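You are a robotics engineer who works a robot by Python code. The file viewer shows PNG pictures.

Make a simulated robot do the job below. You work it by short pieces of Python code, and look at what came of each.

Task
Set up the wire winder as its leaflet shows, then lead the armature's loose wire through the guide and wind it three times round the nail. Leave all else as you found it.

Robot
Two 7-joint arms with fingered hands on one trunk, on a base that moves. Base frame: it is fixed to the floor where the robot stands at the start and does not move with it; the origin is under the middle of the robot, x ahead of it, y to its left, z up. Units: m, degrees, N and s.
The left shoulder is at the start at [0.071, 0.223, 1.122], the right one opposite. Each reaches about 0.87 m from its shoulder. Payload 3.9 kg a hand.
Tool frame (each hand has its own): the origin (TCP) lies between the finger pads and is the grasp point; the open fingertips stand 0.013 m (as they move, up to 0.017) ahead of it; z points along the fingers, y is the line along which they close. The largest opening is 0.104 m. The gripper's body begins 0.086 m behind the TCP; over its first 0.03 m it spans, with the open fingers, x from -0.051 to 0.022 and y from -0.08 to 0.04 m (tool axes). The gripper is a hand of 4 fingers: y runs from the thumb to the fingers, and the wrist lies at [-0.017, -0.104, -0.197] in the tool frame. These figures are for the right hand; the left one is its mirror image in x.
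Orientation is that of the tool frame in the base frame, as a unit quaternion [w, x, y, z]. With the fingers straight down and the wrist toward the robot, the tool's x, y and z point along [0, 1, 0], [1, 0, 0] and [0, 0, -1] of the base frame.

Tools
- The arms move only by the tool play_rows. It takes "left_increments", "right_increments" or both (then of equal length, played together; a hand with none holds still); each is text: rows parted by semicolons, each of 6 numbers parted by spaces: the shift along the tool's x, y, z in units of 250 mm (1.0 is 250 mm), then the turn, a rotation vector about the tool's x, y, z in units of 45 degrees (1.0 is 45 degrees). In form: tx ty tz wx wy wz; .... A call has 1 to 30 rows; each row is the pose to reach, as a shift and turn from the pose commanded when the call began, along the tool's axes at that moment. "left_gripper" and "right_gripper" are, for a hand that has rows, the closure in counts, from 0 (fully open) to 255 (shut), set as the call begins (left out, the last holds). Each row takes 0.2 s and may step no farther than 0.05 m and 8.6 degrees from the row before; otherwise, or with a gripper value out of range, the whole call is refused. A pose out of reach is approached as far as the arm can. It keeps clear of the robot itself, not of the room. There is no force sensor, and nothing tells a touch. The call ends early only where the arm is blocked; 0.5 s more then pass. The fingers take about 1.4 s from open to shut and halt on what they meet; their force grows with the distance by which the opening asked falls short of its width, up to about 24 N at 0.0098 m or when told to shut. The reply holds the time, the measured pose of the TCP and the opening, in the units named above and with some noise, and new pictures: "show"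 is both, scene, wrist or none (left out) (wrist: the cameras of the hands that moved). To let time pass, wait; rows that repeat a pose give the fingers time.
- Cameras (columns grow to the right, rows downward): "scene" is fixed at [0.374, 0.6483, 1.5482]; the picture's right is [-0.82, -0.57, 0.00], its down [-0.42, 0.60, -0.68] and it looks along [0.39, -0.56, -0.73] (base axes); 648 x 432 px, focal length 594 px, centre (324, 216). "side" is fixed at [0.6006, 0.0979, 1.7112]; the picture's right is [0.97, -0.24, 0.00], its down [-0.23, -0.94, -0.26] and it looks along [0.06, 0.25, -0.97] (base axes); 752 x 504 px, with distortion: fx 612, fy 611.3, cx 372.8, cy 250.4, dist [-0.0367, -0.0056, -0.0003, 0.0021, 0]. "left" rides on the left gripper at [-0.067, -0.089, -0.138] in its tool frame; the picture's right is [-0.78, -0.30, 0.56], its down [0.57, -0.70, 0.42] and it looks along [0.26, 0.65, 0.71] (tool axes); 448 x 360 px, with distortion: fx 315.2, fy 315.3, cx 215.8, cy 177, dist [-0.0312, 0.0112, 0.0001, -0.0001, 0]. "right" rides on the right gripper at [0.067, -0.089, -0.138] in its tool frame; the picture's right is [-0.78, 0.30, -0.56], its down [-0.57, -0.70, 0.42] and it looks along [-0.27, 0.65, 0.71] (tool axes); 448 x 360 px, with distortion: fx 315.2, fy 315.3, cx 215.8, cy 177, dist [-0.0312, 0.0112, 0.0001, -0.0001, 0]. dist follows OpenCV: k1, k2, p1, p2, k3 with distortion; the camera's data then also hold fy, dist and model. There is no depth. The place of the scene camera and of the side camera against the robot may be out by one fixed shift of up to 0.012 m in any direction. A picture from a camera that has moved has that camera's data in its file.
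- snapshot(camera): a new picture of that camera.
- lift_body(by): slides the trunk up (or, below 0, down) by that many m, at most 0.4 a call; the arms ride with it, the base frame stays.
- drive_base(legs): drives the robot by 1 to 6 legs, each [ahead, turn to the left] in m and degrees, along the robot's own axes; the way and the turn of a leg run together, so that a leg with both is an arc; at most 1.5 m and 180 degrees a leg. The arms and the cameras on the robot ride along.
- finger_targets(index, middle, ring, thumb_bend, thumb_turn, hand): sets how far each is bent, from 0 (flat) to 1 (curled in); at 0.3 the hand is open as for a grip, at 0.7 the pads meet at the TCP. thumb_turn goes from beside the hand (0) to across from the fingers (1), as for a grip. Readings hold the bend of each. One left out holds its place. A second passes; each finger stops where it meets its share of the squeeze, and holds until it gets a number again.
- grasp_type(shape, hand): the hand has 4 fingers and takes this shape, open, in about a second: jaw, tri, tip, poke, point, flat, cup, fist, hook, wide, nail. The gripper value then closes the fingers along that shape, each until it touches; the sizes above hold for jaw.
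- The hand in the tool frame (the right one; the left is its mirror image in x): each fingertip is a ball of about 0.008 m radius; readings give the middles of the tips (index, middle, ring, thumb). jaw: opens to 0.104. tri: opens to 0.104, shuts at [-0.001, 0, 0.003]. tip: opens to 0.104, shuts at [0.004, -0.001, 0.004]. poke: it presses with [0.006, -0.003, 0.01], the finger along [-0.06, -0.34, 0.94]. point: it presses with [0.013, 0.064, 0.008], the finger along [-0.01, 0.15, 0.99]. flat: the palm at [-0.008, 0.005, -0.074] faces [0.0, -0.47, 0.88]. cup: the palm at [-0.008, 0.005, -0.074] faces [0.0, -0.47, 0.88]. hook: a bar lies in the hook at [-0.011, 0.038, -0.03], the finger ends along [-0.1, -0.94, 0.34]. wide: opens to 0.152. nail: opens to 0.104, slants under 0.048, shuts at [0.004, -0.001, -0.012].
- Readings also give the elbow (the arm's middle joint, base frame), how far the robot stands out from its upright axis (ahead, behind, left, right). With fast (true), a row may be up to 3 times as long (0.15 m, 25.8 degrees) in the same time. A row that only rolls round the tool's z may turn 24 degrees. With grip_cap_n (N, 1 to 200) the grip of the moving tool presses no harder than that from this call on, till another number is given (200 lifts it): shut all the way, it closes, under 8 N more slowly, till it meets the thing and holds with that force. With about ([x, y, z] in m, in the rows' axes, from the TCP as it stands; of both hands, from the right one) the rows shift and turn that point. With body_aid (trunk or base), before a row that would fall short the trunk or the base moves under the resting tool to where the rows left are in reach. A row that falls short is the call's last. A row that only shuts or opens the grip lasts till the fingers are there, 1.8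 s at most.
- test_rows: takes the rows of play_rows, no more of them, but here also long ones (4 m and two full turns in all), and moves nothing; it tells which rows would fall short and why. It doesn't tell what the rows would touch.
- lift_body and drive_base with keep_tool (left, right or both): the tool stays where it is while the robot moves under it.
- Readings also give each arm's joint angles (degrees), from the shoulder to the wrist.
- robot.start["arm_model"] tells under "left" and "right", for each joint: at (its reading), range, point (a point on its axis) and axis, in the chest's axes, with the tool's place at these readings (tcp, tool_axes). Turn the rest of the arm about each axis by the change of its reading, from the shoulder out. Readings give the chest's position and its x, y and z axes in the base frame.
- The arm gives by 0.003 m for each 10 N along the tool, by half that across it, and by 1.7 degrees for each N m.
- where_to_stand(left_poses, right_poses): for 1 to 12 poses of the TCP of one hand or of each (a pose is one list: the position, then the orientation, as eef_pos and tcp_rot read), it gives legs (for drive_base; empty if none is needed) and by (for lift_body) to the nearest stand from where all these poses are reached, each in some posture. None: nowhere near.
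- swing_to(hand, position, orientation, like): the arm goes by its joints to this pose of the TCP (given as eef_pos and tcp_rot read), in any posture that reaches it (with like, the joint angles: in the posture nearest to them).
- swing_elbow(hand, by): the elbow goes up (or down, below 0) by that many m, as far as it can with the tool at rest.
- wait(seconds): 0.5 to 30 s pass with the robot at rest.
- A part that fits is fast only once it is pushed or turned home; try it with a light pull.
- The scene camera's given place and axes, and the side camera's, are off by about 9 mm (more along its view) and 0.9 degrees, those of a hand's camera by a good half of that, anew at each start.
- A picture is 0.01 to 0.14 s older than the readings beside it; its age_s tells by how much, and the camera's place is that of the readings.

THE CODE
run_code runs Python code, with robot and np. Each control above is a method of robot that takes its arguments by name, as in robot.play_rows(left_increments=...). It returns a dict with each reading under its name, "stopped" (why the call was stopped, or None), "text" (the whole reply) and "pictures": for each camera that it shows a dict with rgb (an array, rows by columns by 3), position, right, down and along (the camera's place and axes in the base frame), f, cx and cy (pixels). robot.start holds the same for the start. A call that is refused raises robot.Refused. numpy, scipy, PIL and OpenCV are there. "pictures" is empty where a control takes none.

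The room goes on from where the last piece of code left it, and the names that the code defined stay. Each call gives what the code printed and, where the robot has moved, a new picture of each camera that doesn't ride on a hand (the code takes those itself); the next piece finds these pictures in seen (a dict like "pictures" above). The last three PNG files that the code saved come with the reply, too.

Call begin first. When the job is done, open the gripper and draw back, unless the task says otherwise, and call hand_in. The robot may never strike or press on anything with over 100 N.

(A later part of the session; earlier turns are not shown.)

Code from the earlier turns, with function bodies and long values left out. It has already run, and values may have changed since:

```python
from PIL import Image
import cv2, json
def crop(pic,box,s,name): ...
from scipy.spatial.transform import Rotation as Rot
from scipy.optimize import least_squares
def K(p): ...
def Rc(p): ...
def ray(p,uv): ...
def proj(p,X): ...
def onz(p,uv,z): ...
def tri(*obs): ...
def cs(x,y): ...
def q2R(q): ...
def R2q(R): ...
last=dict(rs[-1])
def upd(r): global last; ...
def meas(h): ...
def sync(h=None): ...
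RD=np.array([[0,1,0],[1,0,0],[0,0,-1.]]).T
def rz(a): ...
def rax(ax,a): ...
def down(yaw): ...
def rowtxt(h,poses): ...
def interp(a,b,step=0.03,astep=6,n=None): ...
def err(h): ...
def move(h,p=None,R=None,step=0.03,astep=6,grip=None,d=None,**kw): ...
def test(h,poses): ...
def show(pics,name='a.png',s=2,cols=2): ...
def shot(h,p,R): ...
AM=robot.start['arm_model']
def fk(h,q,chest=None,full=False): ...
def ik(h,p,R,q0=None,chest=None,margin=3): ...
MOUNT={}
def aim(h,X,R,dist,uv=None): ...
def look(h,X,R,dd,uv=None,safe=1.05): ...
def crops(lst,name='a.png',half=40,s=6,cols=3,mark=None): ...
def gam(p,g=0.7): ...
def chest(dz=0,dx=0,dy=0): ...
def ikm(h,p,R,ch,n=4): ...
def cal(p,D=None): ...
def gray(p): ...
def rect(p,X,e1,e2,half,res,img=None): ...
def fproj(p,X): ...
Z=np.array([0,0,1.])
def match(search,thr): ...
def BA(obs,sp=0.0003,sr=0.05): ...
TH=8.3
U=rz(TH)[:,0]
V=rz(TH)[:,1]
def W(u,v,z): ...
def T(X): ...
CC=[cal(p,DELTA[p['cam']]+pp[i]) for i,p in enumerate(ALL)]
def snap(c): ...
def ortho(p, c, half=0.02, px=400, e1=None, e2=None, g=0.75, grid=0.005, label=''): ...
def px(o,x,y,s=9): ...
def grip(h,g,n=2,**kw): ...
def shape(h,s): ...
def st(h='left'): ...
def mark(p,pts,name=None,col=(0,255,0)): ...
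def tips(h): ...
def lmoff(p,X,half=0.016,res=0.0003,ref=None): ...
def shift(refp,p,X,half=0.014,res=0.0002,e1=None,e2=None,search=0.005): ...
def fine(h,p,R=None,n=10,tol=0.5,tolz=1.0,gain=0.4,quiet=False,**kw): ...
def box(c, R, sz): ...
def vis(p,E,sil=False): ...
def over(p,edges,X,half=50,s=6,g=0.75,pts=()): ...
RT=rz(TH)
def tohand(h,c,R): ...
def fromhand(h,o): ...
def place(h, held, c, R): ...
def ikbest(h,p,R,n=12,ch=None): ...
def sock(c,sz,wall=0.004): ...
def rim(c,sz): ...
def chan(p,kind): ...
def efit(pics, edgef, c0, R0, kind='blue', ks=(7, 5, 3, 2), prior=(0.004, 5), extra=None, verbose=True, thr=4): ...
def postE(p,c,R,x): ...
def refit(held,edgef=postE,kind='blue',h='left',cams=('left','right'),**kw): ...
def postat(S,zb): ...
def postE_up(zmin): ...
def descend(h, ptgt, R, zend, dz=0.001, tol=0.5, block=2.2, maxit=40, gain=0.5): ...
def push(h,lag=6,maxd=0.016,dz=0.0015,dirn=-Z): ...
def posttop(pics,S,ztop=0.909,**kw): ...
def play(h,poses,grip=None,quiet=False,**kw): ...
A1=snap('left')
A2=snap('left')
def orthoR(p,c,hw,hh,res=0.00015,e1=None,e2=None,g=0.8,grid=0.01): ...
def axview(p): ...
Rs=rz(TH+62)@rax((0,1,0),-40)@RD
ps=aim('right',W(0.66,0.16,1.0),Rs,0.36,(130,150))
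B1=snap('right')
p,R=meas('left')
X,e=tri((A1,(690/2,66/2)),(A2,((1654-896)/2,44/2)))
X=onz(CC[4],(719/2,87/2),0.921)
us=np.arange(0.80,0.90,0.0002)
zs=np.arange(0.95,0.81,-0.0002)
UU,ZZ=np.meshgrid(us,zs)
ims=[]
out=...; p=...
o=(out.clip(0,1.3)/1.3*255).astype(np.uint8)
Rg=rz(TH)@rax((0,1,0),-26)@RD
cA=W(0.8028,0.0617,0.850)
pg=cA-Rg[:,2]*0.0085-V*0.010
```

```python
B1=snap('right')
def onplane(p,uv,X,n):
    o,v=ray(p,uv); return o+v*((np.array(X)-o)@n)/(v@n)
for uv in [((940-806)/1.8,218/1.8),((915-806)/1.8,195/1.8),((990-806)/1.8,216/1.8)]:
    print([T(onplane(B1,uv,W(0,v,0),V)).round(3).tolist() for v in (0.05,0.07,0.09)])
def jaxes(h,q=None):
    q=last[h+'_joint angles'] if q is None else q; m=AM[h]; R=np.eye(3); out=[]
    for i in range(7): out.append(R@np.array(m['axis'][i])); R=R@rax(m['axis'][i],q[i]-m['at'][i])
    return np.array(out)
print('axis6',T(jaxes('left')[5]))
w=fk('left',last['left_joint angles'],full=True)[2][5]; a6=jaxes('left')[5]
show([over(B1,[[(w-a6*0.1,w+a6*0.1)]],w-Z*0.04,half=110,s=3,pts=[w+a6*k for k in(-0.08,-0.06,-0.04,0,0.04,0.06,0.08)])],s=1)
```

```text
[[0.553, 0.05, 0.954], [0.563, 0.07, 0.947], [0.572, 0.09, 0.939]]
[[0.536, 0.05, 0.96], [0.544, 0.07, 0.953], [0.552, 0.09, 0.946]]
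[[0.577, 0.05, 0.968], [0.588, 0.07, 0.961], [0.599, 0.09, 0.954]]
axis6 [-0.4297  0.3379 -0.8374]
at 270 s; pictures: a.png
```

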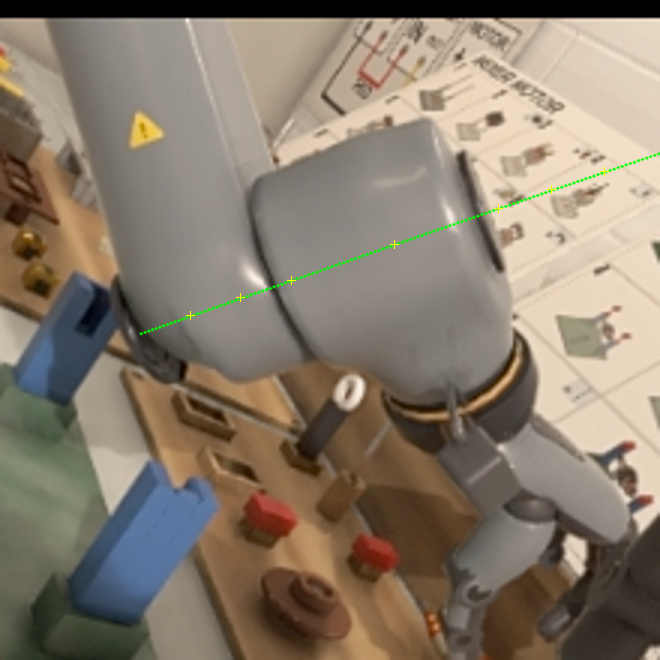

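```python
def armpts(h,q,ch=None):
    p,R,J=fk(h,q,ch,full=True); a=jaxes(h,q); w=J[5]; s=SG[h]; out=[]
    for k in np.linspace(0.045,0.08,3): out.append((w+s*a[5]*k,0.034))
    for k in np.linspace(-0.01,0.01,2): out.append((w+a[5]*k,0.055))
    for f in np.linspace(0,1,8): out.append(((w+s*a[5]*0.068)*(1-f)+J[4]*f,0.04))
    out.append((J[3],0.07)); out.append((J[6],0.042))
    out.append((p+R@MOUNT[h][0],0.028))
    return out
SG={'left':1,'right':1}
q=last['right_joint angles']; J=fk('right',q,full=True)[2]; print('right offset sign',(J[4]-J[5])@jaxes('right')[5], 'left',(fk('left',last['left_joint angles'],full=True)[2][4]-w)@a6)
OBS=[((0.577,0.065,0.82),(0.603,0.084,0.908)),((0.577,0.239,0.82),(0.603,0.258,0.908)),((0.38,-0.07,0.7),(1.0,1.0,0.85)),((0.836,-0.06,0.8),(1.0,1,0.93))]
def clear(h,q=None,ch=None,obs=None):
    q=last[h+'_joint angles'] if q is None else q; best=9
    for c,r in armpts(h,q,ch):
        t=T(c)
        for lo,hi in (OBS if obs is None else obs): best=min(best,np.linalg.norm(t-np.clip(t,lo,hi))-r)
    return best
print('now',clear('left'))
for dz in (0.03,0.12,0.18):
    print(dz)
    for m,q in ikbest('left',pg,Rg,n=10,ch=chest(dz)): print('  ',round(m),q,round(clear('left',q,chest(dz)),3),T(fk('left',q,chest(dz),True)[2][3]))
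```

```text
right offset sign -0.06156212601571942 left 0.0615375132399766
now 0.023901768685361598
0.03
   64 [ 63.  44. -83.  74.   6. -47.  99.] -0.023 [0.3793 0.3029 1.0793]
   59 [ 48.  36. -58.  72.  -2. -48.  80.] -0.023 [0.3509 0.2919 1.0105]
   55 [ 45.  32. -50.  71.  -5. -49.  74.] -0.011 [0.3437 0.2797 0.9937]
   49 [ 41.  26. -41.  70.  -9. -48.  66.] -0.011 [0.3308 0.2604 0.9706]
   43 [ 38.  20. -32.  69. -13. -48.  59.] -0.009 [0.3186 0.2395 0.953 ]
   41 [ 37.  18. -29.  68. -15. -47.  56.] -0.013 [0.314  0.2326 0.9476]
   36 [ 36.  13. -23.  68. -18. -46.  51.] -0.002 [0.307  0.2125 0.9397]
   28 [ 35.   5. -12.  67. -23. -44.  42.] 0.006 [0.296  0.1801 0.9319]
   8 [  75.   45.  -83.   68. -156.   44.  -95.] 0.018 [0.3966 0.2877 1.1359]
0.12
   53 [ 48.  30. -66.  56. -12. -39.  95.] -0.022 [0.3489 0.2636 1.0846]
   49 [ 44.  26. -57.  55. -16. -38.  88.] -0.024 [0.3369 0.2523 1.0655]
   48 [ 43.  25. -54.  54. -17. -38.  86.] -0.026 [0.3338 0.2496 1.0613]
   39 [ 37.  16. -35.  52. -26. -35.  72.] -0.018 [0.3106 0.221  1.0333]
   31 [ 35.   8. -20.  51. -33. -32.  62.] -0.004 [0.2981 0.1911 1.0226]
   6 [  80.   32. -108.   54. -158.   36.  -71.] 0.019 [0.4074 0.2233 1.2162]
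   3 [  76.   33. -100.   55. -161.   37.  -76.] 0.014 [0.404  0.2327 1.2014]
   3 [  76.   33. -100.   55. -161.   37.  -76.] 0.014 [0.404  0.2327 1.2014]
0.18
   33 [ 43.  16. -50.  35. -34. -27.  98.] -0.022 [0.3281 0.2072 1.11  ]
   32 [ 41.  12. -39.  34. -41. -25.  93.] -0.022 [0.32   0.1939 1.1021]
   31 [ 41.  12. -38.  33. -42. -25.  93.] -0.024 [0.3203 0.1942 1.1024]
   30 [ 39.   8. -26.  32. -50. -23.  88.] -0.029 [0.3115 0.1823 1.0951]
   27 [ 39.   4. -14.  31. -58. -20.  84.] -0.023 [0.3089 0.168  1.0948]
   3 [  74.   21. -113.   38. -161.   31.  -64.] 0.018 [0.396  0.1825 1.2272]
   3 [  74.   21. -113.   38. -161.   31.  -64.] 0.018 [0.396  0.1825 1.2272]
   3 [  39.   13.  -15.   47.  161.   27. -132.] 0.017 [0.3201 0.2109 1.1019]
   3 [  74.   21. -113.   38. -161.   31.  -64.] 0.018 [0.396  0.1825 1.2272]
   3 [  74.   21. -113.   38. -161.   31.  -64.] 0.018 [0.396  0.1825 1.2272]
at 270 s; pictures: none, as the robot has not moved
```

```python
SG['right']=-1
def ikfix(h,p,R,q0,j,val,ch=None):
    rg=np.array(AM[h]['range']); lo=rg[:,0]+1;hi=rg[:,1]-1; q0=np.array(q0,float); q0[j]=val
    def f(q):
        a,B=fk(h,q,ch); return np.r_[(a-p)*1000,np.degrees(Rot.from_matrix(B@R.T).as_rotvec())*3,(q[j]-val)*0.3]
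    s=least_squares(f,np.clip(q0,lo+.1,hi-.1),bounds=(lo,hi),max_nfev=40); return s.x,np.linalg.norm(s.fun[:6])
for dz in (0.03,0.12):
  for q in ([70,45,-90,74,8,-47,105],[75,45,-83,68,-156,44,-95]):
    for val in (-90,-105,-120,-135,-145):
        q,e=ikfix('left',pg,Rg,q,2,val,chest(dz)); print(dz,q.round(0),round(e,1),round(clear('left',q,chest(dz)),3))
```

```text
0.03 [ 67.  45. -90.  74.   7. -46. 104.] 0.0 -0.022
0.03 [  77.   46. -105.   75.   11.  -44.  115.] 0.0 -0.011
0.03 [  86.   44. -120.   75.   13.  -41.  126.] 0.0 -0.0
0.03 [  95.   39. -135.   75.   15.  -38.  139.] 0.0 0.014
0.03 [ 100.   35. -145.   75.   16.  -35.  149.] 0.0 0.022
0.03 [  79.   45.  -90.   68. -154.   43.  -91.] 0.0 0.017
0.03 [  88.   42. -105.   67. -149.   40.  -81.] 0.0 0.018
0.03 [  96.   37. -120.   65. -144.   36.  -71.] 0.0 0.018
0.03 [ 103.   30. -135.   64. -140.   32.  -59.] 0.0 0.019
0.03 [ 107.   23. -145.   64. -136.   29.  -51.] 0.0 0.02
0.12 [ 59.  35. -90.  58.  -4. -39. 112.] 0.0 -0.014
0.12 [  67.   36. -105.   59.    1.  -39.  123.] 0.0 -0.004
0.12 [  75.   34. -120.   60.    5.  -38.  134.] 0.0 0.008
0.12 [  83.   31. -135.   60.    9.  -36.  146.] 0.0 0.022
0.12 [  87.   27. -145.   61.   11.  -35.  154.] 0.0 0.023
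0.12 [  73.   34.  -93.   55. -163.   38.  -81.] 0.7 0.018
0.12 [  79.   32. -105.   54. -159.   37.  -73.] 0.0 0.018
0.12 [  85.   28. -120.   53. -153.   34.  -63.] 0.0 0.019
0.12 [  90.   21. -135.   51. -147.   32.  -52.] 0.0 0.019
0.12 [  93.   16. -145.   50. -143.   29.  -45.] 0.0 0.02
at 270 s; pictures: none, as the robot has not moved
```

```python
move('left',pg-Rg[:,2]*0.14,Rg,quiet=True)
pf=W(0.62,0.16,1.12); Rf=rz(TH)@rax((0,1,0),-10)@RD
move('left',pf,Rf)
q=np.array(last['left_joint angles']); print(q)
q2,e=ik('left',pf,Rf,[95,60,-100,100,-120,70,-90]); print(q2.round(0),e)
r=upd(robot.swing_to(hand='left',position=pf.tolist(),orientation=R2q(Rf),like=[float(x) for x in q2])); sync('left'); print(r['stopped'],last['left_joint angles'])
move('left',pg-Rg[:,2]*0.14,Rg); print(last['left_joint angles'],clear('left'))
fine('left',pg-Rg[:,2]*0.045,Rg,step=0.015,tol=1); print(last['left_joint angles'],clear('left'),last['chest position'])
q,e=ik('left',pg,Rg); print(q.round(0),e,clear('left',q))
show([snap('left'),snap('right')],s=1.5)
```

```text
left uvz [0.6208 0.1604 1.1216] err mm [0.8 0.4 1.6] deg [-0.5  0.1 -0.3] w 0.0431
[101.6  93.9 -89.2 127.5  66.  -64.1  72.6]
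[ 106.   92.  -88.  107. -101.   63. -129.] 0.0002809456698169049
None [105.4, 91.6, -87.0, 106.4, -101.1, 63.5, -128.9]
left uvz [0.7362 0.0535 0.9828] err mm [-1.5  1.8 -0.7] deg [ 0.1 -0.5 -0. ] w 0.0431
[92.0, 61.1, -90.2, 92.5, -142.5, 54.3, -94.8] 0.13857641885557292
left uvz [0.7788 0.0519 0.8979] off [-0.6  0.2 -0.2] [-0.02  0.12 -0.23] w 0.0431 it 5
[84.0, 50.8, -91.4, 77.5, -150.1, 46.6, -91.1] 0.05640612602116262 [-0.0003, 0.0008, 1.1496]
[  80.   45.  -92.   68. -153.   42.  -90.] 4.852563656875356e-05 0.017467659740884246
at 285 s; pictures: scene, side, a.png
```

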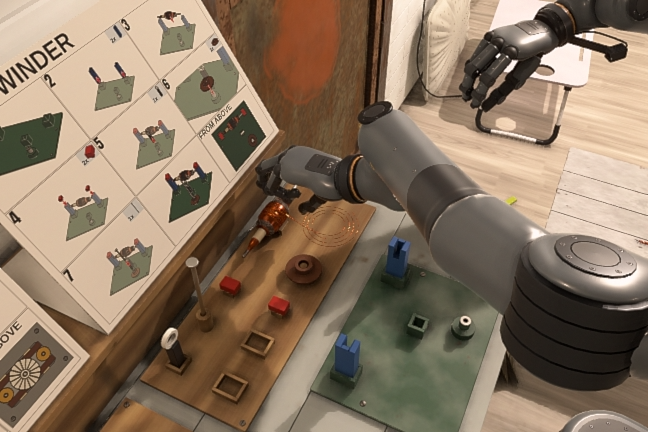

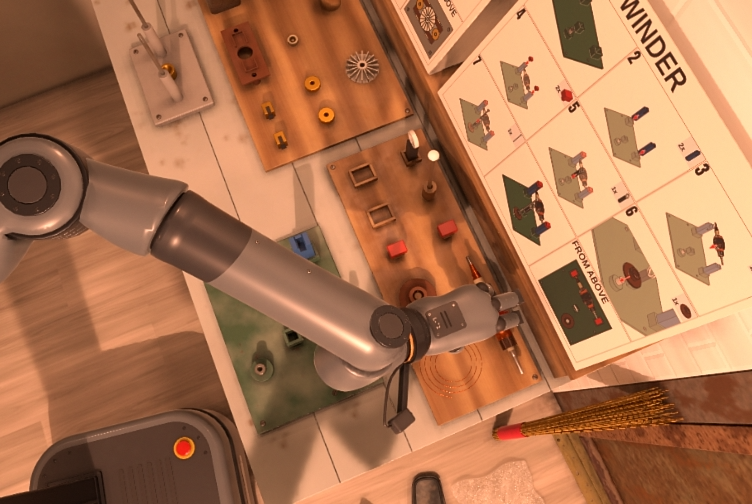

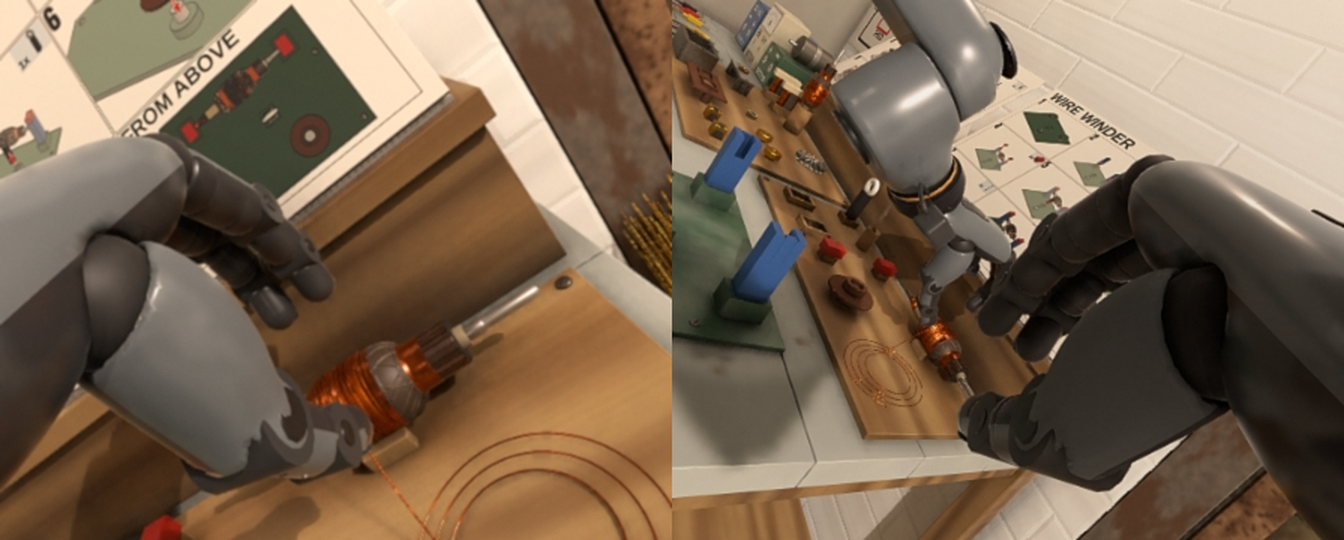

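```python
pg=cA-Rg[:,2]*0.007-V*0.010
move('left',pg-Rg[:,2]*0.02,Rg,step=0.006); st()
fine('left',pg,Rg,step=0.004,tol=0.8,n=5); st(); print(clear('left'))
s1=snap('left')
grip('left',255,grip_cap_n=6); st()
grip('left',255,grip_cap_n=200); st()
s2=snap('left'); show([s1,s2,snap('right')],s=1.3,cols=3)
```

```text
left uvz [0.7919 0.0503 0.8753] err mm [ 0.9 -1.4  1. ] deg [ 0.1 -0.   0.1] w 0.0431
left uvz [0.7919 0.0503 0.8753] err [ 0.89 -1.38  1.03] [ 0.05 -0.05  0.11] w 0.0431 tips [[-8.6, 28.4, 3.5], [11.4, 29.3, 4.0], [0.6, -30.7, 2.6]]
left uvz [0.7994 0.052  0.8558] off [-0.3  0.3 -0.5] [-0.01  0.02  0.02] w 0.0431 it 1
left uvz [0.7994 0.052  0.8558] err [-0.29 -0.15 -0.05] [ 0.01 -0.    0.07] w 0.0431 tips [[-8.6, 28.4, 3.5], [11.4, 29.3, 4.0], [0.6, -30.7, 2.6]]
0.016912979663637633
left uvz [0.7991 0.0512 0.8587] err [-0.62 -1.01  2.85] [ 0.09 -0.09  0.09] w 0.0318 tips [[-8.6, 22.1, 3.9], [11.6, 24.3, 4.1], [-1.1, -25.8, 1.6]]
left uvz [0.7988 0.0508 0.8589] err [-0.88 -1.37  3.05] [ 0.09 -0.09  0.09] w 0.0267 tips [[-8.2, 20.8, 3.4], [11.0, 23.3, 4.1], [0.9, -23.1, 1.6]]
at 291 s; pictures: scene, side, a.png
```

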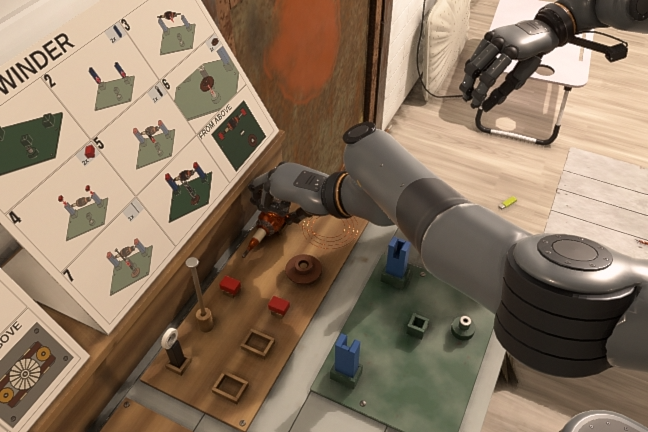

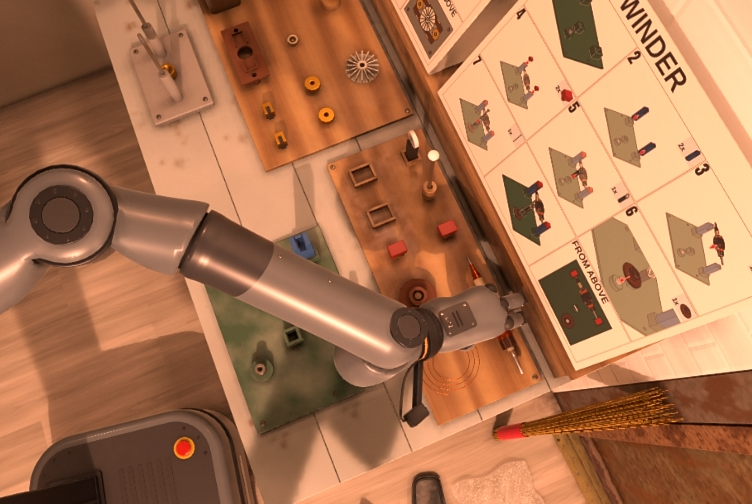

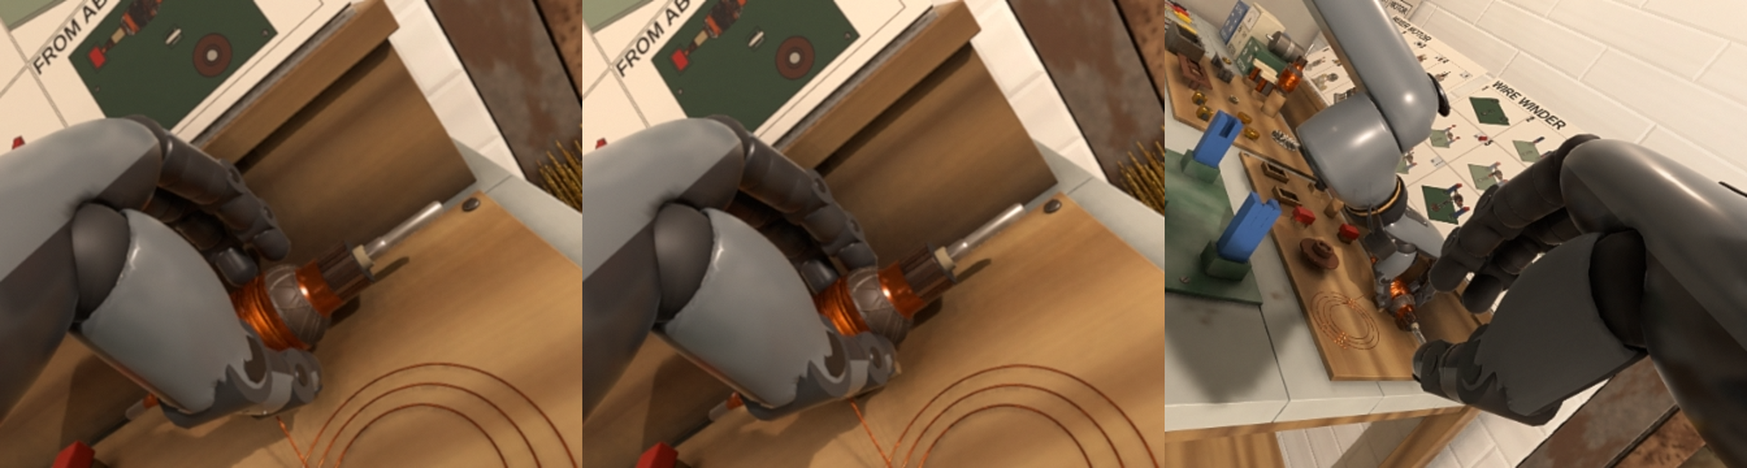

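```python
grip('left',155); st()
pg=cA-Rg[:,2]*0.004-V*0.010
fine('left',pg,Rg,step=0.003,tol=0.8,n=4); st()
grip('left',255,grip_cap_n=200); st()
s1=snap('left'); heldA=tohand('left',cA,RT); print(heldA[0])
move('left',d=-Rg[:,2]*0.010,step=0.003); upd(robot.wait(seconds=1)); st()
s2=snap('left')
def armE(c,R,L=0.18): return [(c-R[:,1]*L/2,c+R[:,1]*L/2)]
c,R=fromhand('left',heldA)
show([over(s1,[armE(cA,RT)],cA-V*0.03,half=110,s=3),over(s2,[armE(c,R)],c-V*0.03,half=110,s=3)],s=1)
```

```text
left uvz [0.8009 0.0512 0.8564] err [ 1.2  -0.97  0.55] [ 0.14 -0.01  0.26] w 0.0414 tips [[-8.9, 28.1, 3.8], [10.9, 28.0, 3.3], [0.4, -30.4, 3.1]]
left uvz [0.8014 0.0523 0.8529] off [ 0.4  0.6 -0.7] [-0.01  0.02  0.02] w 0.0426 it 2
left uvz [0.8014 0.0523 0.8529] err [-0.24  0.61  1.27] [ 0.03 -0.02  0.12] w 0.0426 tips [[-8.9, 28.1, 3.8], [10.9, 28.0, 3.3], [-0.4, -29.5, 2.0]]
left uvz [0.8012 0.0512 0.8549] err [-0.5  -0.46  3.27] [0.1  0.07 0.21] w 0.0349 tips [[-8.8, 22.5, 3.5], [11.9, 23.9, 3.6], [-0.7, -29.4, 3.1]]
[ 0.0105 -0.0007  0.0051]
left uvz [0.7974 0.051  0.8627] err mm [ 0.1 -0.6  2.1] deg [ 0.1 -0.1  0.1] w 0.0297
left uvz [0.7974 0.0509 0.8631] err [ 0.11 -0.72  2.48] [ 0.14 -0.19  0.31] w 0.0272 tips [[-8.1, 18.3, 3.9], [11.4, 21.9, 4.1], [-0.3, -22.3, 1.5]]
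at 302 s; pictures: scene, side, a.png
```

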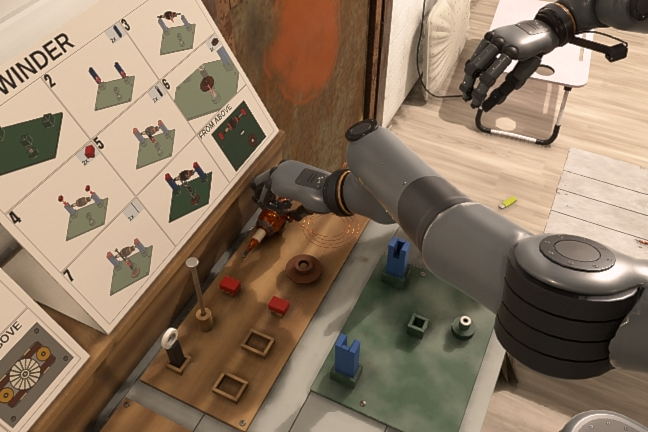

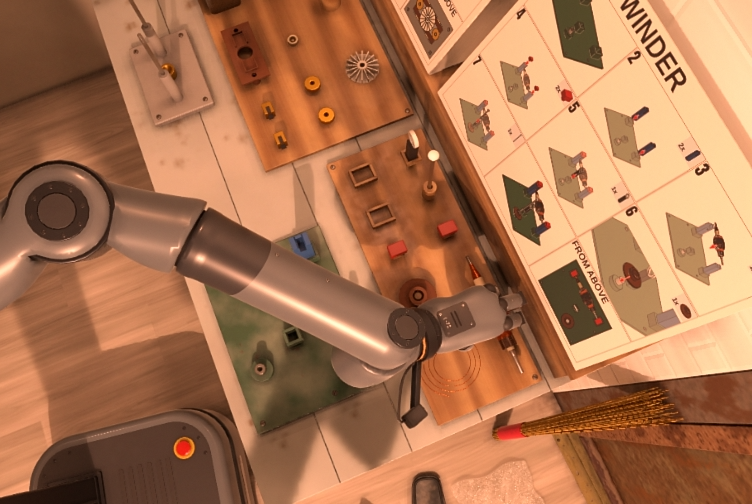

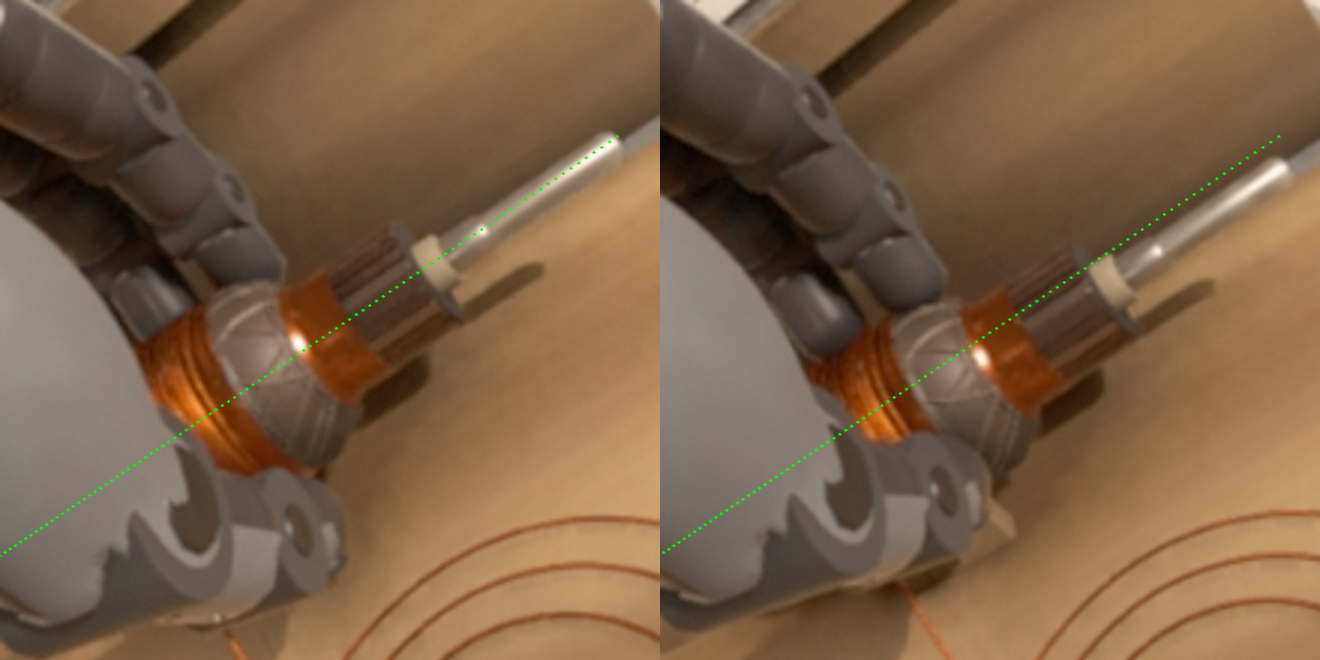

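```python
grip('left',150); move('left',d=-Rg[:,2]*0.035,step=0.008,quiet=True)
s=snap('left'); show([over(s,[armE(cA,RT)],cA-V*0.03,half=110,s=3)],s=1,name='b.png')
Rg=rz(TH)@rax((0,1,0),-23)@RD
pg=cA-Rg[:,2]*0.001-V*0.0405
move('left',pg-Rg[:,2]*0.04,Rg,quiet=True); grip('left',180)
move('left',pg-Rg[:,2]*0.012,Rg,step=0.006); 
fine('left',pg,Rg,step=0.004,tol=0.8,n=5); st(); print(clear('left'),last['left_joint angles'])
s1=snap('left')
grip('left',255,grip_cap_n=8); st()
grip('left',255,grip_cap_n=200); st()
s2=snap('left'); show([over(s,[armE(cA,RT)],cA-V*0.04,half=110,s=2) for s in(s1,s2)],s=1)
```

```text
left uvz [0.7974 0.0207 0.8623] err mm [-0.3 -0.5  0.3] deg [-0.1 -0.3  0. ] w 0.0301
left uvz [0.8024 0.0208 0.8509] off [-0.  -0.4 -0. ] [-0.18 -0.31  0.19] w 0.03 it 1
left uvz [0.8024 0.0208 0.8509] err [-0.39 -0.69  0.09] [-0.21 -0.4   0.25] w 0.03 tips [[-8.6, 22.8, 4.4], [10.2, 23.2, 3.7], [-0.3, -24.3, 2.6]]
0.02528931915843772 [80.9, 38.9, -90.9, 60.7, -147.2, 42.0, -95.1]
left uvz [0.8024 0.0205 0.8506] err [-0.43 -0.98 -0.21] [-0.11 -0.31  0.18] w 0.0177 tips [[-9.0, 17.0, 4.3], [10.8, 17.0, 4.1], [-0.4, -17.3, 2.5]]
left uvz [0.8027 0.0204 0.8506] err [-0.13 -1.03 -0.21] [-0.11 -0.31  0.18] w 0.0168 tips [[-8.3, 15.9, 3.0], [11.2, 16.4, 4.0], [0.4, -15.7, 1.6]]
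at 312 s; pictures: scene, side, b.png, a.png
```

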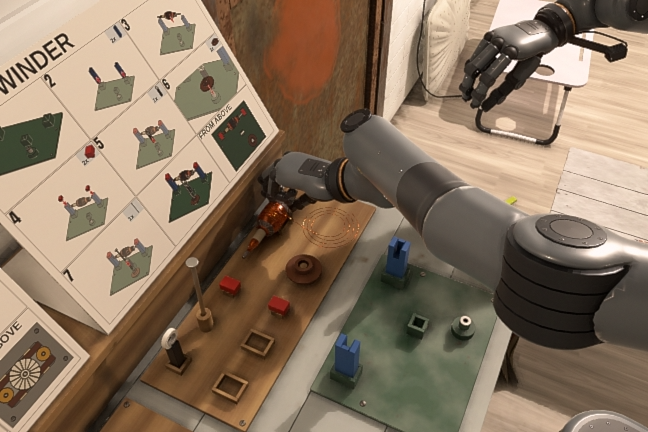

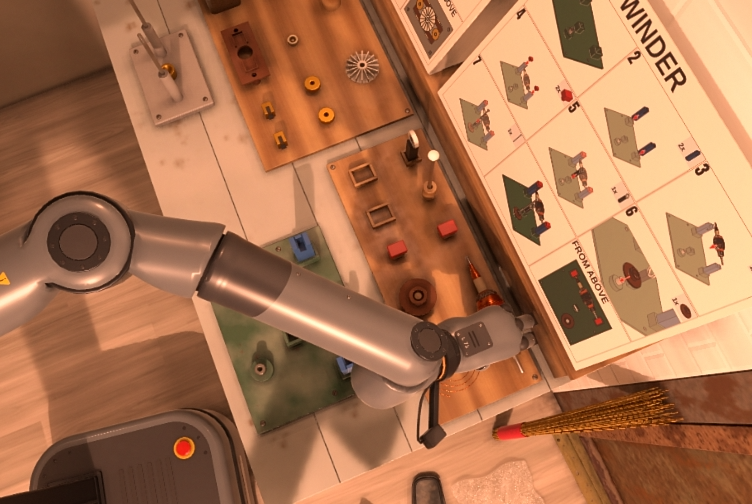

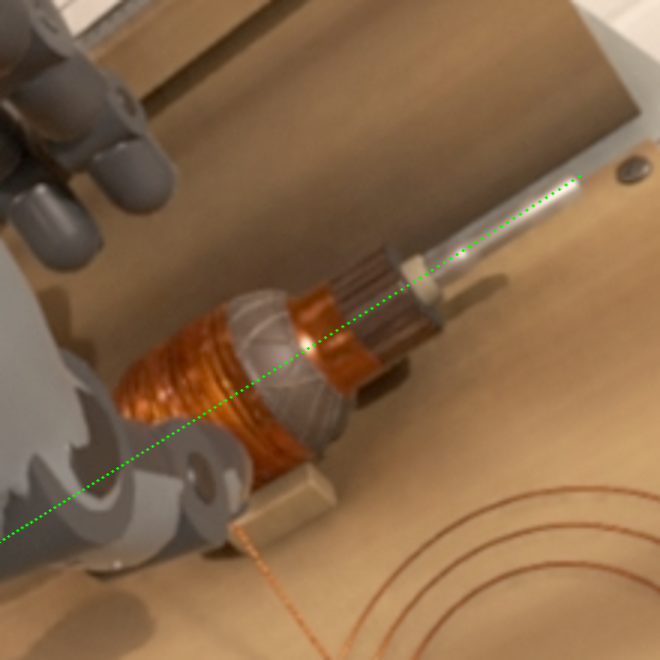

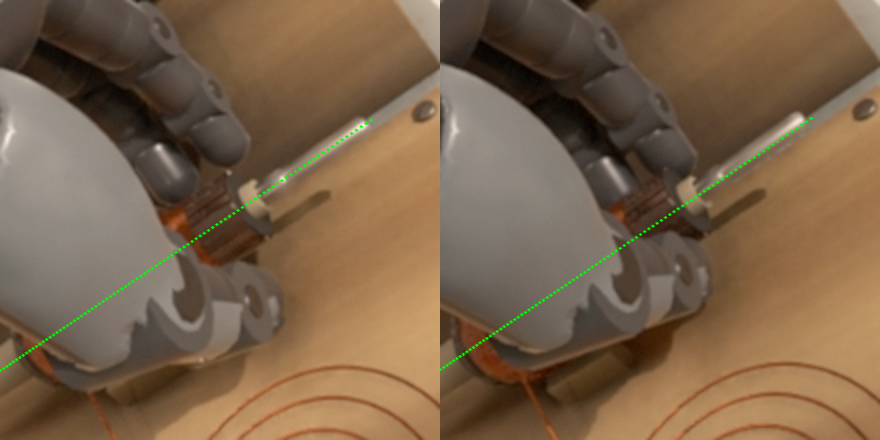

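```python
heldA=tohand('left',cA,RT)
move('left',d=-Rg[:,2]*0.016,step=0.003); upd(robot.wait(seconds=1)); st()
pics=[snap(k) for k in('left','scene','side')]; c,R=fromhand('left',heldA)
show([over(pics[0],[armE(c,R)],c-V*0.04,half=120,s=2),over(pics[1],[armE(c,R)],c,half=60,s=4),over(pics[2],[armE(c,R)],c,half=80,s=3)],s=1,cols=3)
```

```text
left uvz [0.797  0.0205 0.8665] err mm [ 0.5 -1.   1. ] deg [-0.1 -0.3  0.2] w 0.0159
left uvz [0.7969 0.0204 0.8664] err [ 0.35 -1.09  0.86] [ 0.14 -0.01 -0.1 ] w 0.0158 tips [[-8.3, 15.9, 3.0], [11.2, 16.4, 4.0], [-0.7, -16.0, 2.1]]
at 315 s; pictures: scene, side, a.png
```

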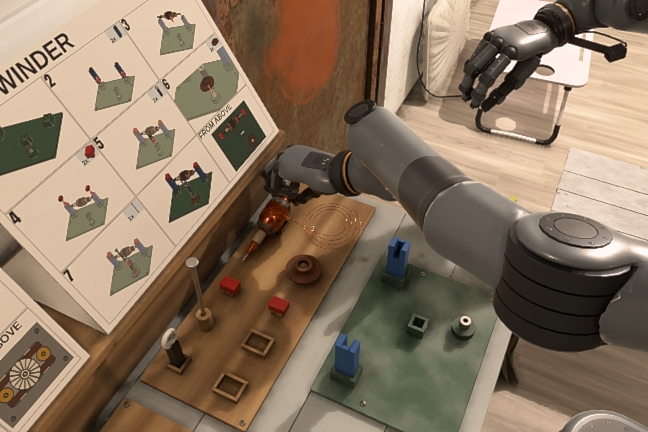

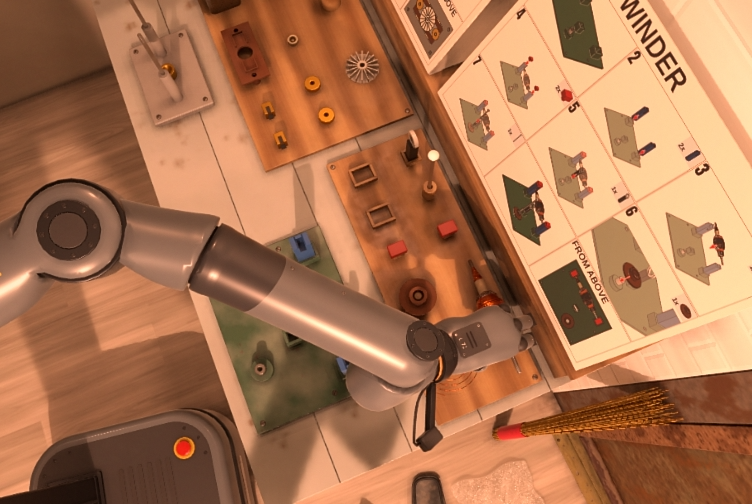

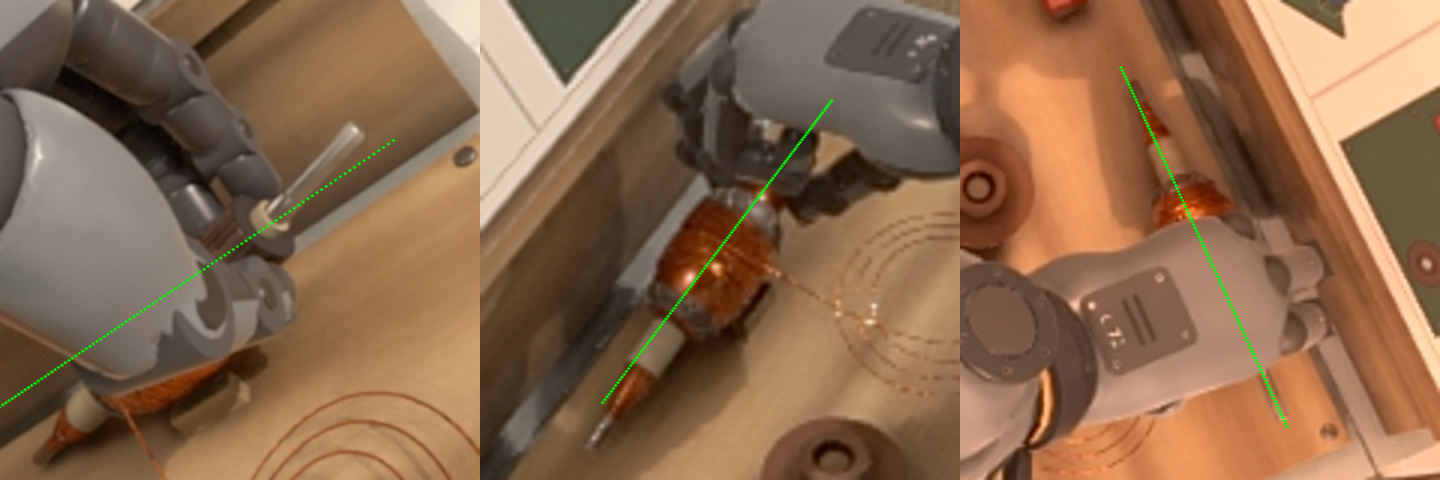

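```python
move('left',d=Rg[:,2]*0.016,step=0.003,quiet=True); grip('left',200); grip('left',170); move('left',d=-Rg[:,2]*0.04,step=0.008,quiet=True)
C1=snap('left'); move('left',d=-Rg[:,2]*0.04-U*0.02+V*0.04); C2=snap('left')
show([C1,C2],s=2)
```

```text
left uvz [0.7519 0.0609 0.9264] err mm [ 0.3 -0.6  2. ] deg [ 0.3 -0.   0.1] w 0.0342
at 322 s; pictures: scene, side, a.png
```

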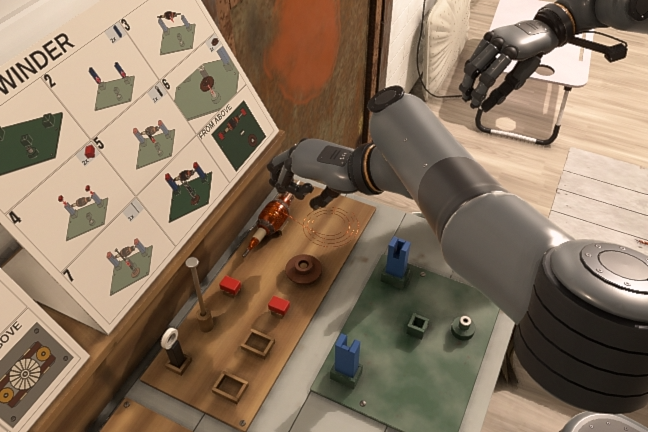

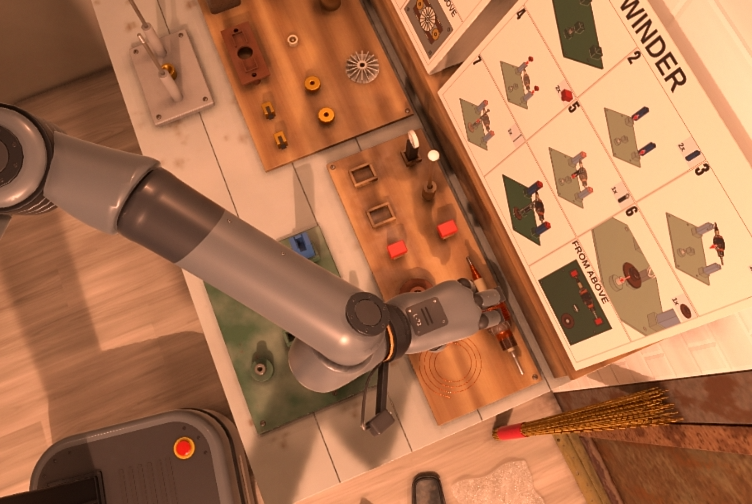

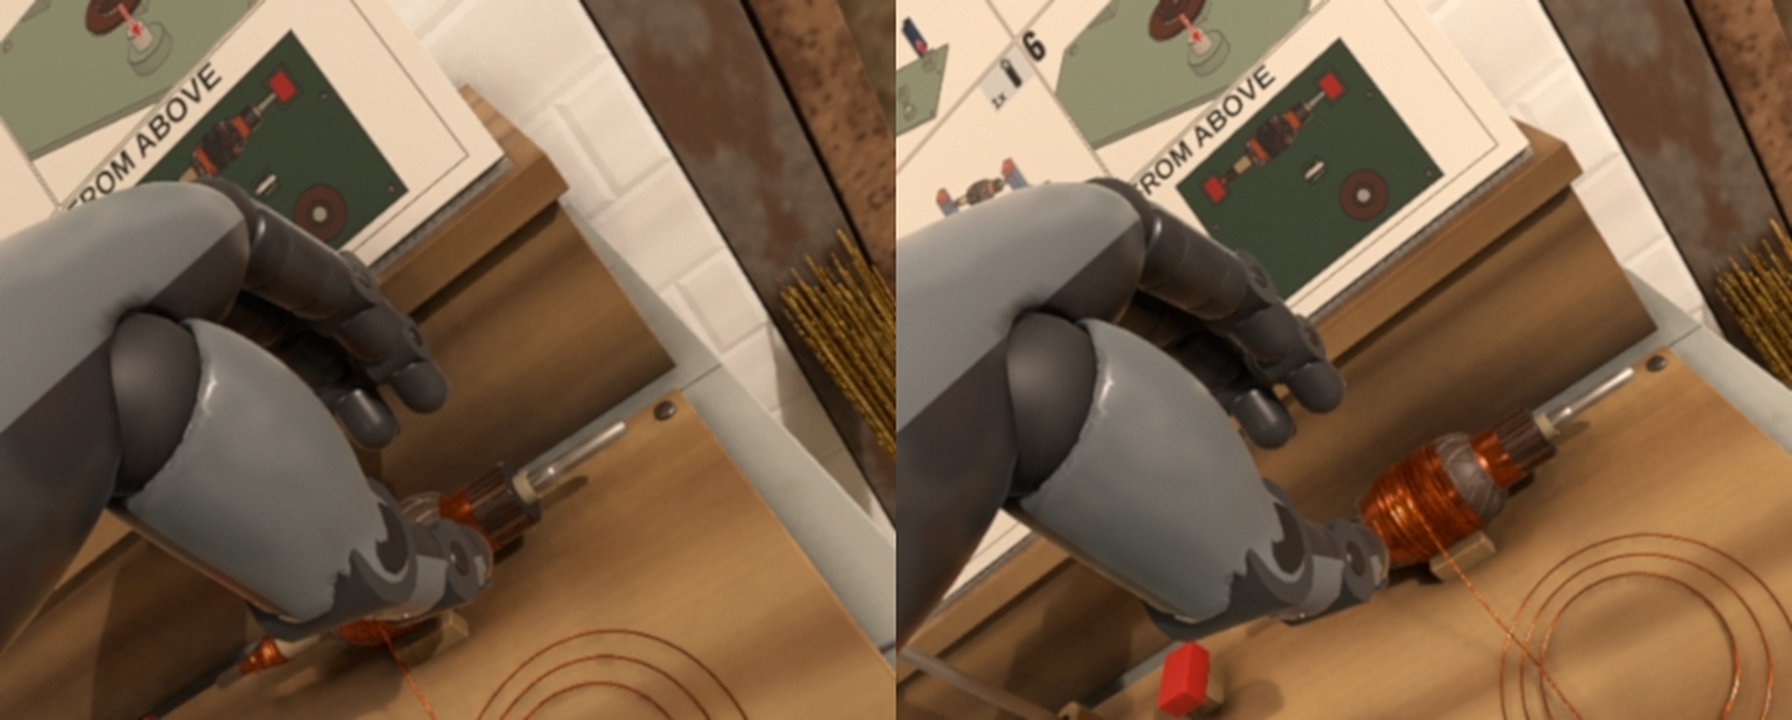

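```python
def h2(x,y): return ((x%896)/2-.25,(y%720)/2-.25)
for nm,o in [('board top',[(C1,h2(545,152)),(C2,h2(1563,142)),(A1,h2(690,66)),(A2,h2(1654,44))]),('board bot',[(C1,h2(569,187)),(C2,h2(1582,171)),(A1,h2(693,92))]),('wall foot',[(C1,h2(675,367)),(C2,h2(1657,328)),(A1,h2(716,196)),(A2,h2(1670,215))]),('cradle',[(C1,h2(467,630)),(C2,h2(1494,546)),(A2,h2(1549,441))]),('shaft R',[(C1,h2(625,426)),(C2,h2(1632,372))]),]:
    X,e=tri(*o); print(nm,T(X),e)
show([axview(C2),axview(snap('scene'))],s=1,cols=1)
```

```text
board top [ 0.8414 -0.0575  0.9204] [0.8, 2.0, 0.3, 1.8]
board bot [ 0.844  -0.0571  0.9053] [2.0, 0.6, 1.6]
wall foot [ 0.8518 -0.0528  0.8191] [0.5, 1.0, 1.7, 1.4]
cradle [0.7835 0.0491 0.8303] [0.3, 0.5, 0.5]
shaft R [ 0.8056 -0.0285  0.8464] [1.0, 0.9]
at 322 s; pictures: a.png
```

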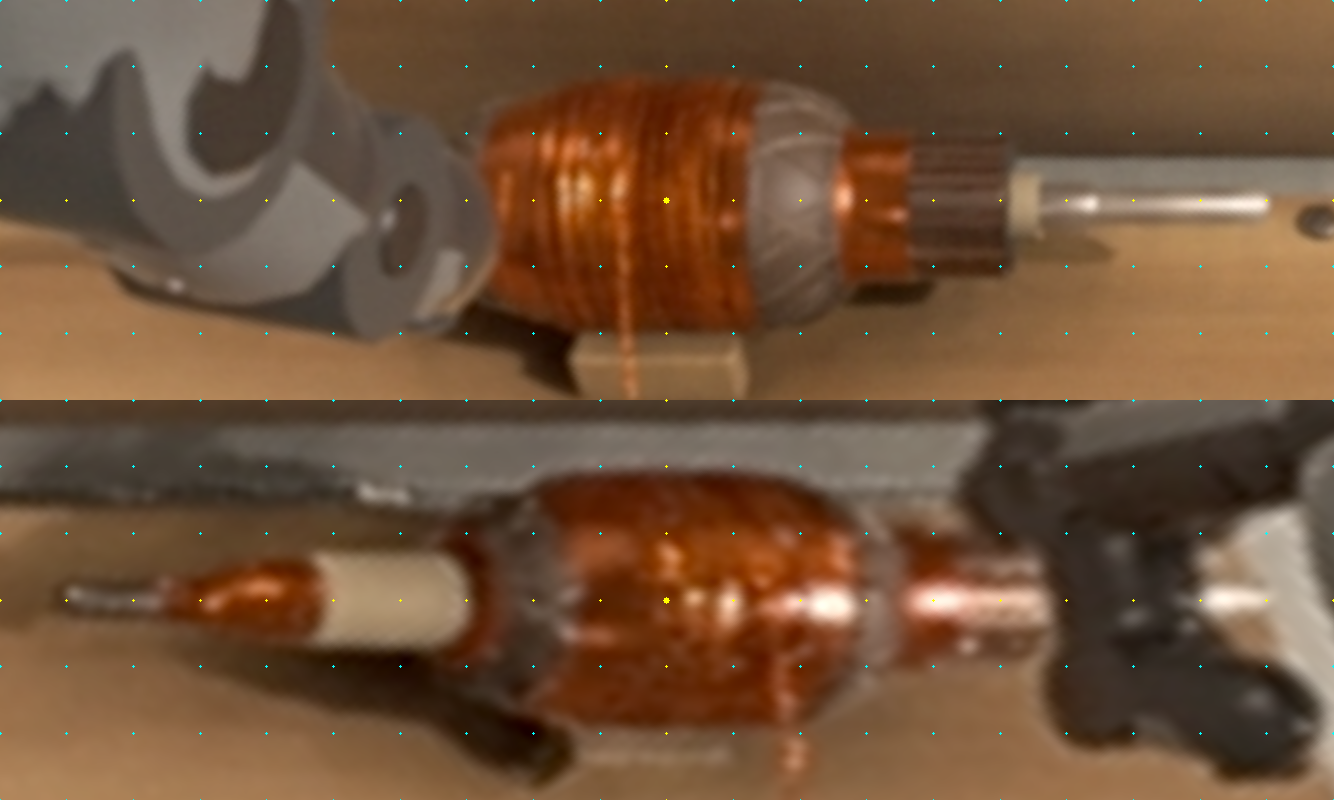

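```python
Rg=rz(TH)@rax((0,1,0),-17)@RD; Rg2=rz(TH)@rax((0,1,0),-21)@RD
pg=cA-Rg[:,2]*0.003-V*0.007-Rg[:,1]*0.0005
grip('left',155)
move('left',pg-Rg2[:,2]*0.06,Rg2,quiet=True)
fine('left',pg-Rg2[:,2]*0.02,Rg2,step=0.008,tol=0.8,n=4)
move('left',pg-Rg2[:,2]*0.003,Rg2,step=0.004)
fine('left',pg,Rg,step=0.002,astep=1.5,tol=0.8,n=4); st()
grip('left',255,grip_cap_n=8); st()
grip('left',255,grip_cap_n=200); st()
heldA=tohand('left',cA,RT); s1=snap('left')
move('left',d=-Rg2[:,2]*0.014,step=0.003); upd(robot.wait(seconds=1)); st()
pics=[snap(k) for k in('left','scene','side')]; c,R=fromhand('left',heldA)
show([over(pics[0],[armE(c,R)],c-V*0.03,half=120,s=2),over(pics[1],[armE(c,R)],c,half=60,s=4),over(pics[2],[armE(c,R)],c,half=80,s=3)],s=1,cols=3)
```

```text
left uvz [0.7936 0.0544 0.8722] off [-0.7 -0.3  0.8] [-0.21  0.1  -0.01] w 0.041 it 3
left uvz [0.7986 0.0542 0.8585] err mm [-1.8 -0.5  3. ] deg [-0.1 -0.7  0. ] w 0.0406
left uvz [0.7972 0.0539 0.8606] off [-4.2 -0.8  7.9] [-0.25 -2.49  0.38] w 0.04 it 0
left uvz [0.7972 0.0539 0.8606] err [-4.22 -0.82  7.88] [-0.25 -2.49  0.38] w 0.04 tips [[-9.2, 28.6, 4.5], [10.7, 26.6, 3.8], [0.4, -29.2, 2.6]]
left uvz [0.7979 0.0538 0.8615] err [-3.52 -0.92  8.78] [-0.06 -2.51  0.25] w 0.0277 tips [[-8.5, 22.7, 4.0], [11.5, 22.9, 4.8], [-0.5, -23.0, 2.8]]
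left uvz [0.7982 0.0535 0.8619] err [-3.26 -1.16  9.18] [-0.02 -2.02  0.17] w 0.025 tips [[-9.0, 20.3, 4.5], [11.2, 22.7, 5.2], [0.0, -21.9, 2.7]]
left uvz [0.7971 0.0554 0.8682] err mm [0.7 0.7 2.4] deg [-0.  -0.4 -0.1] w 0.0235
left uvz [0.7969 0.0554 0.8684] err [0.52 0.74 2.61] [-0.02 -0.37 -0.1 ] w 0.0228 tips [[-8.2, 19.3, 3.8], [10.9, 20.5, 3.8], [0.3, -18.2, 1.9]]
at 334 s; pictures: scene, side, a.png
```

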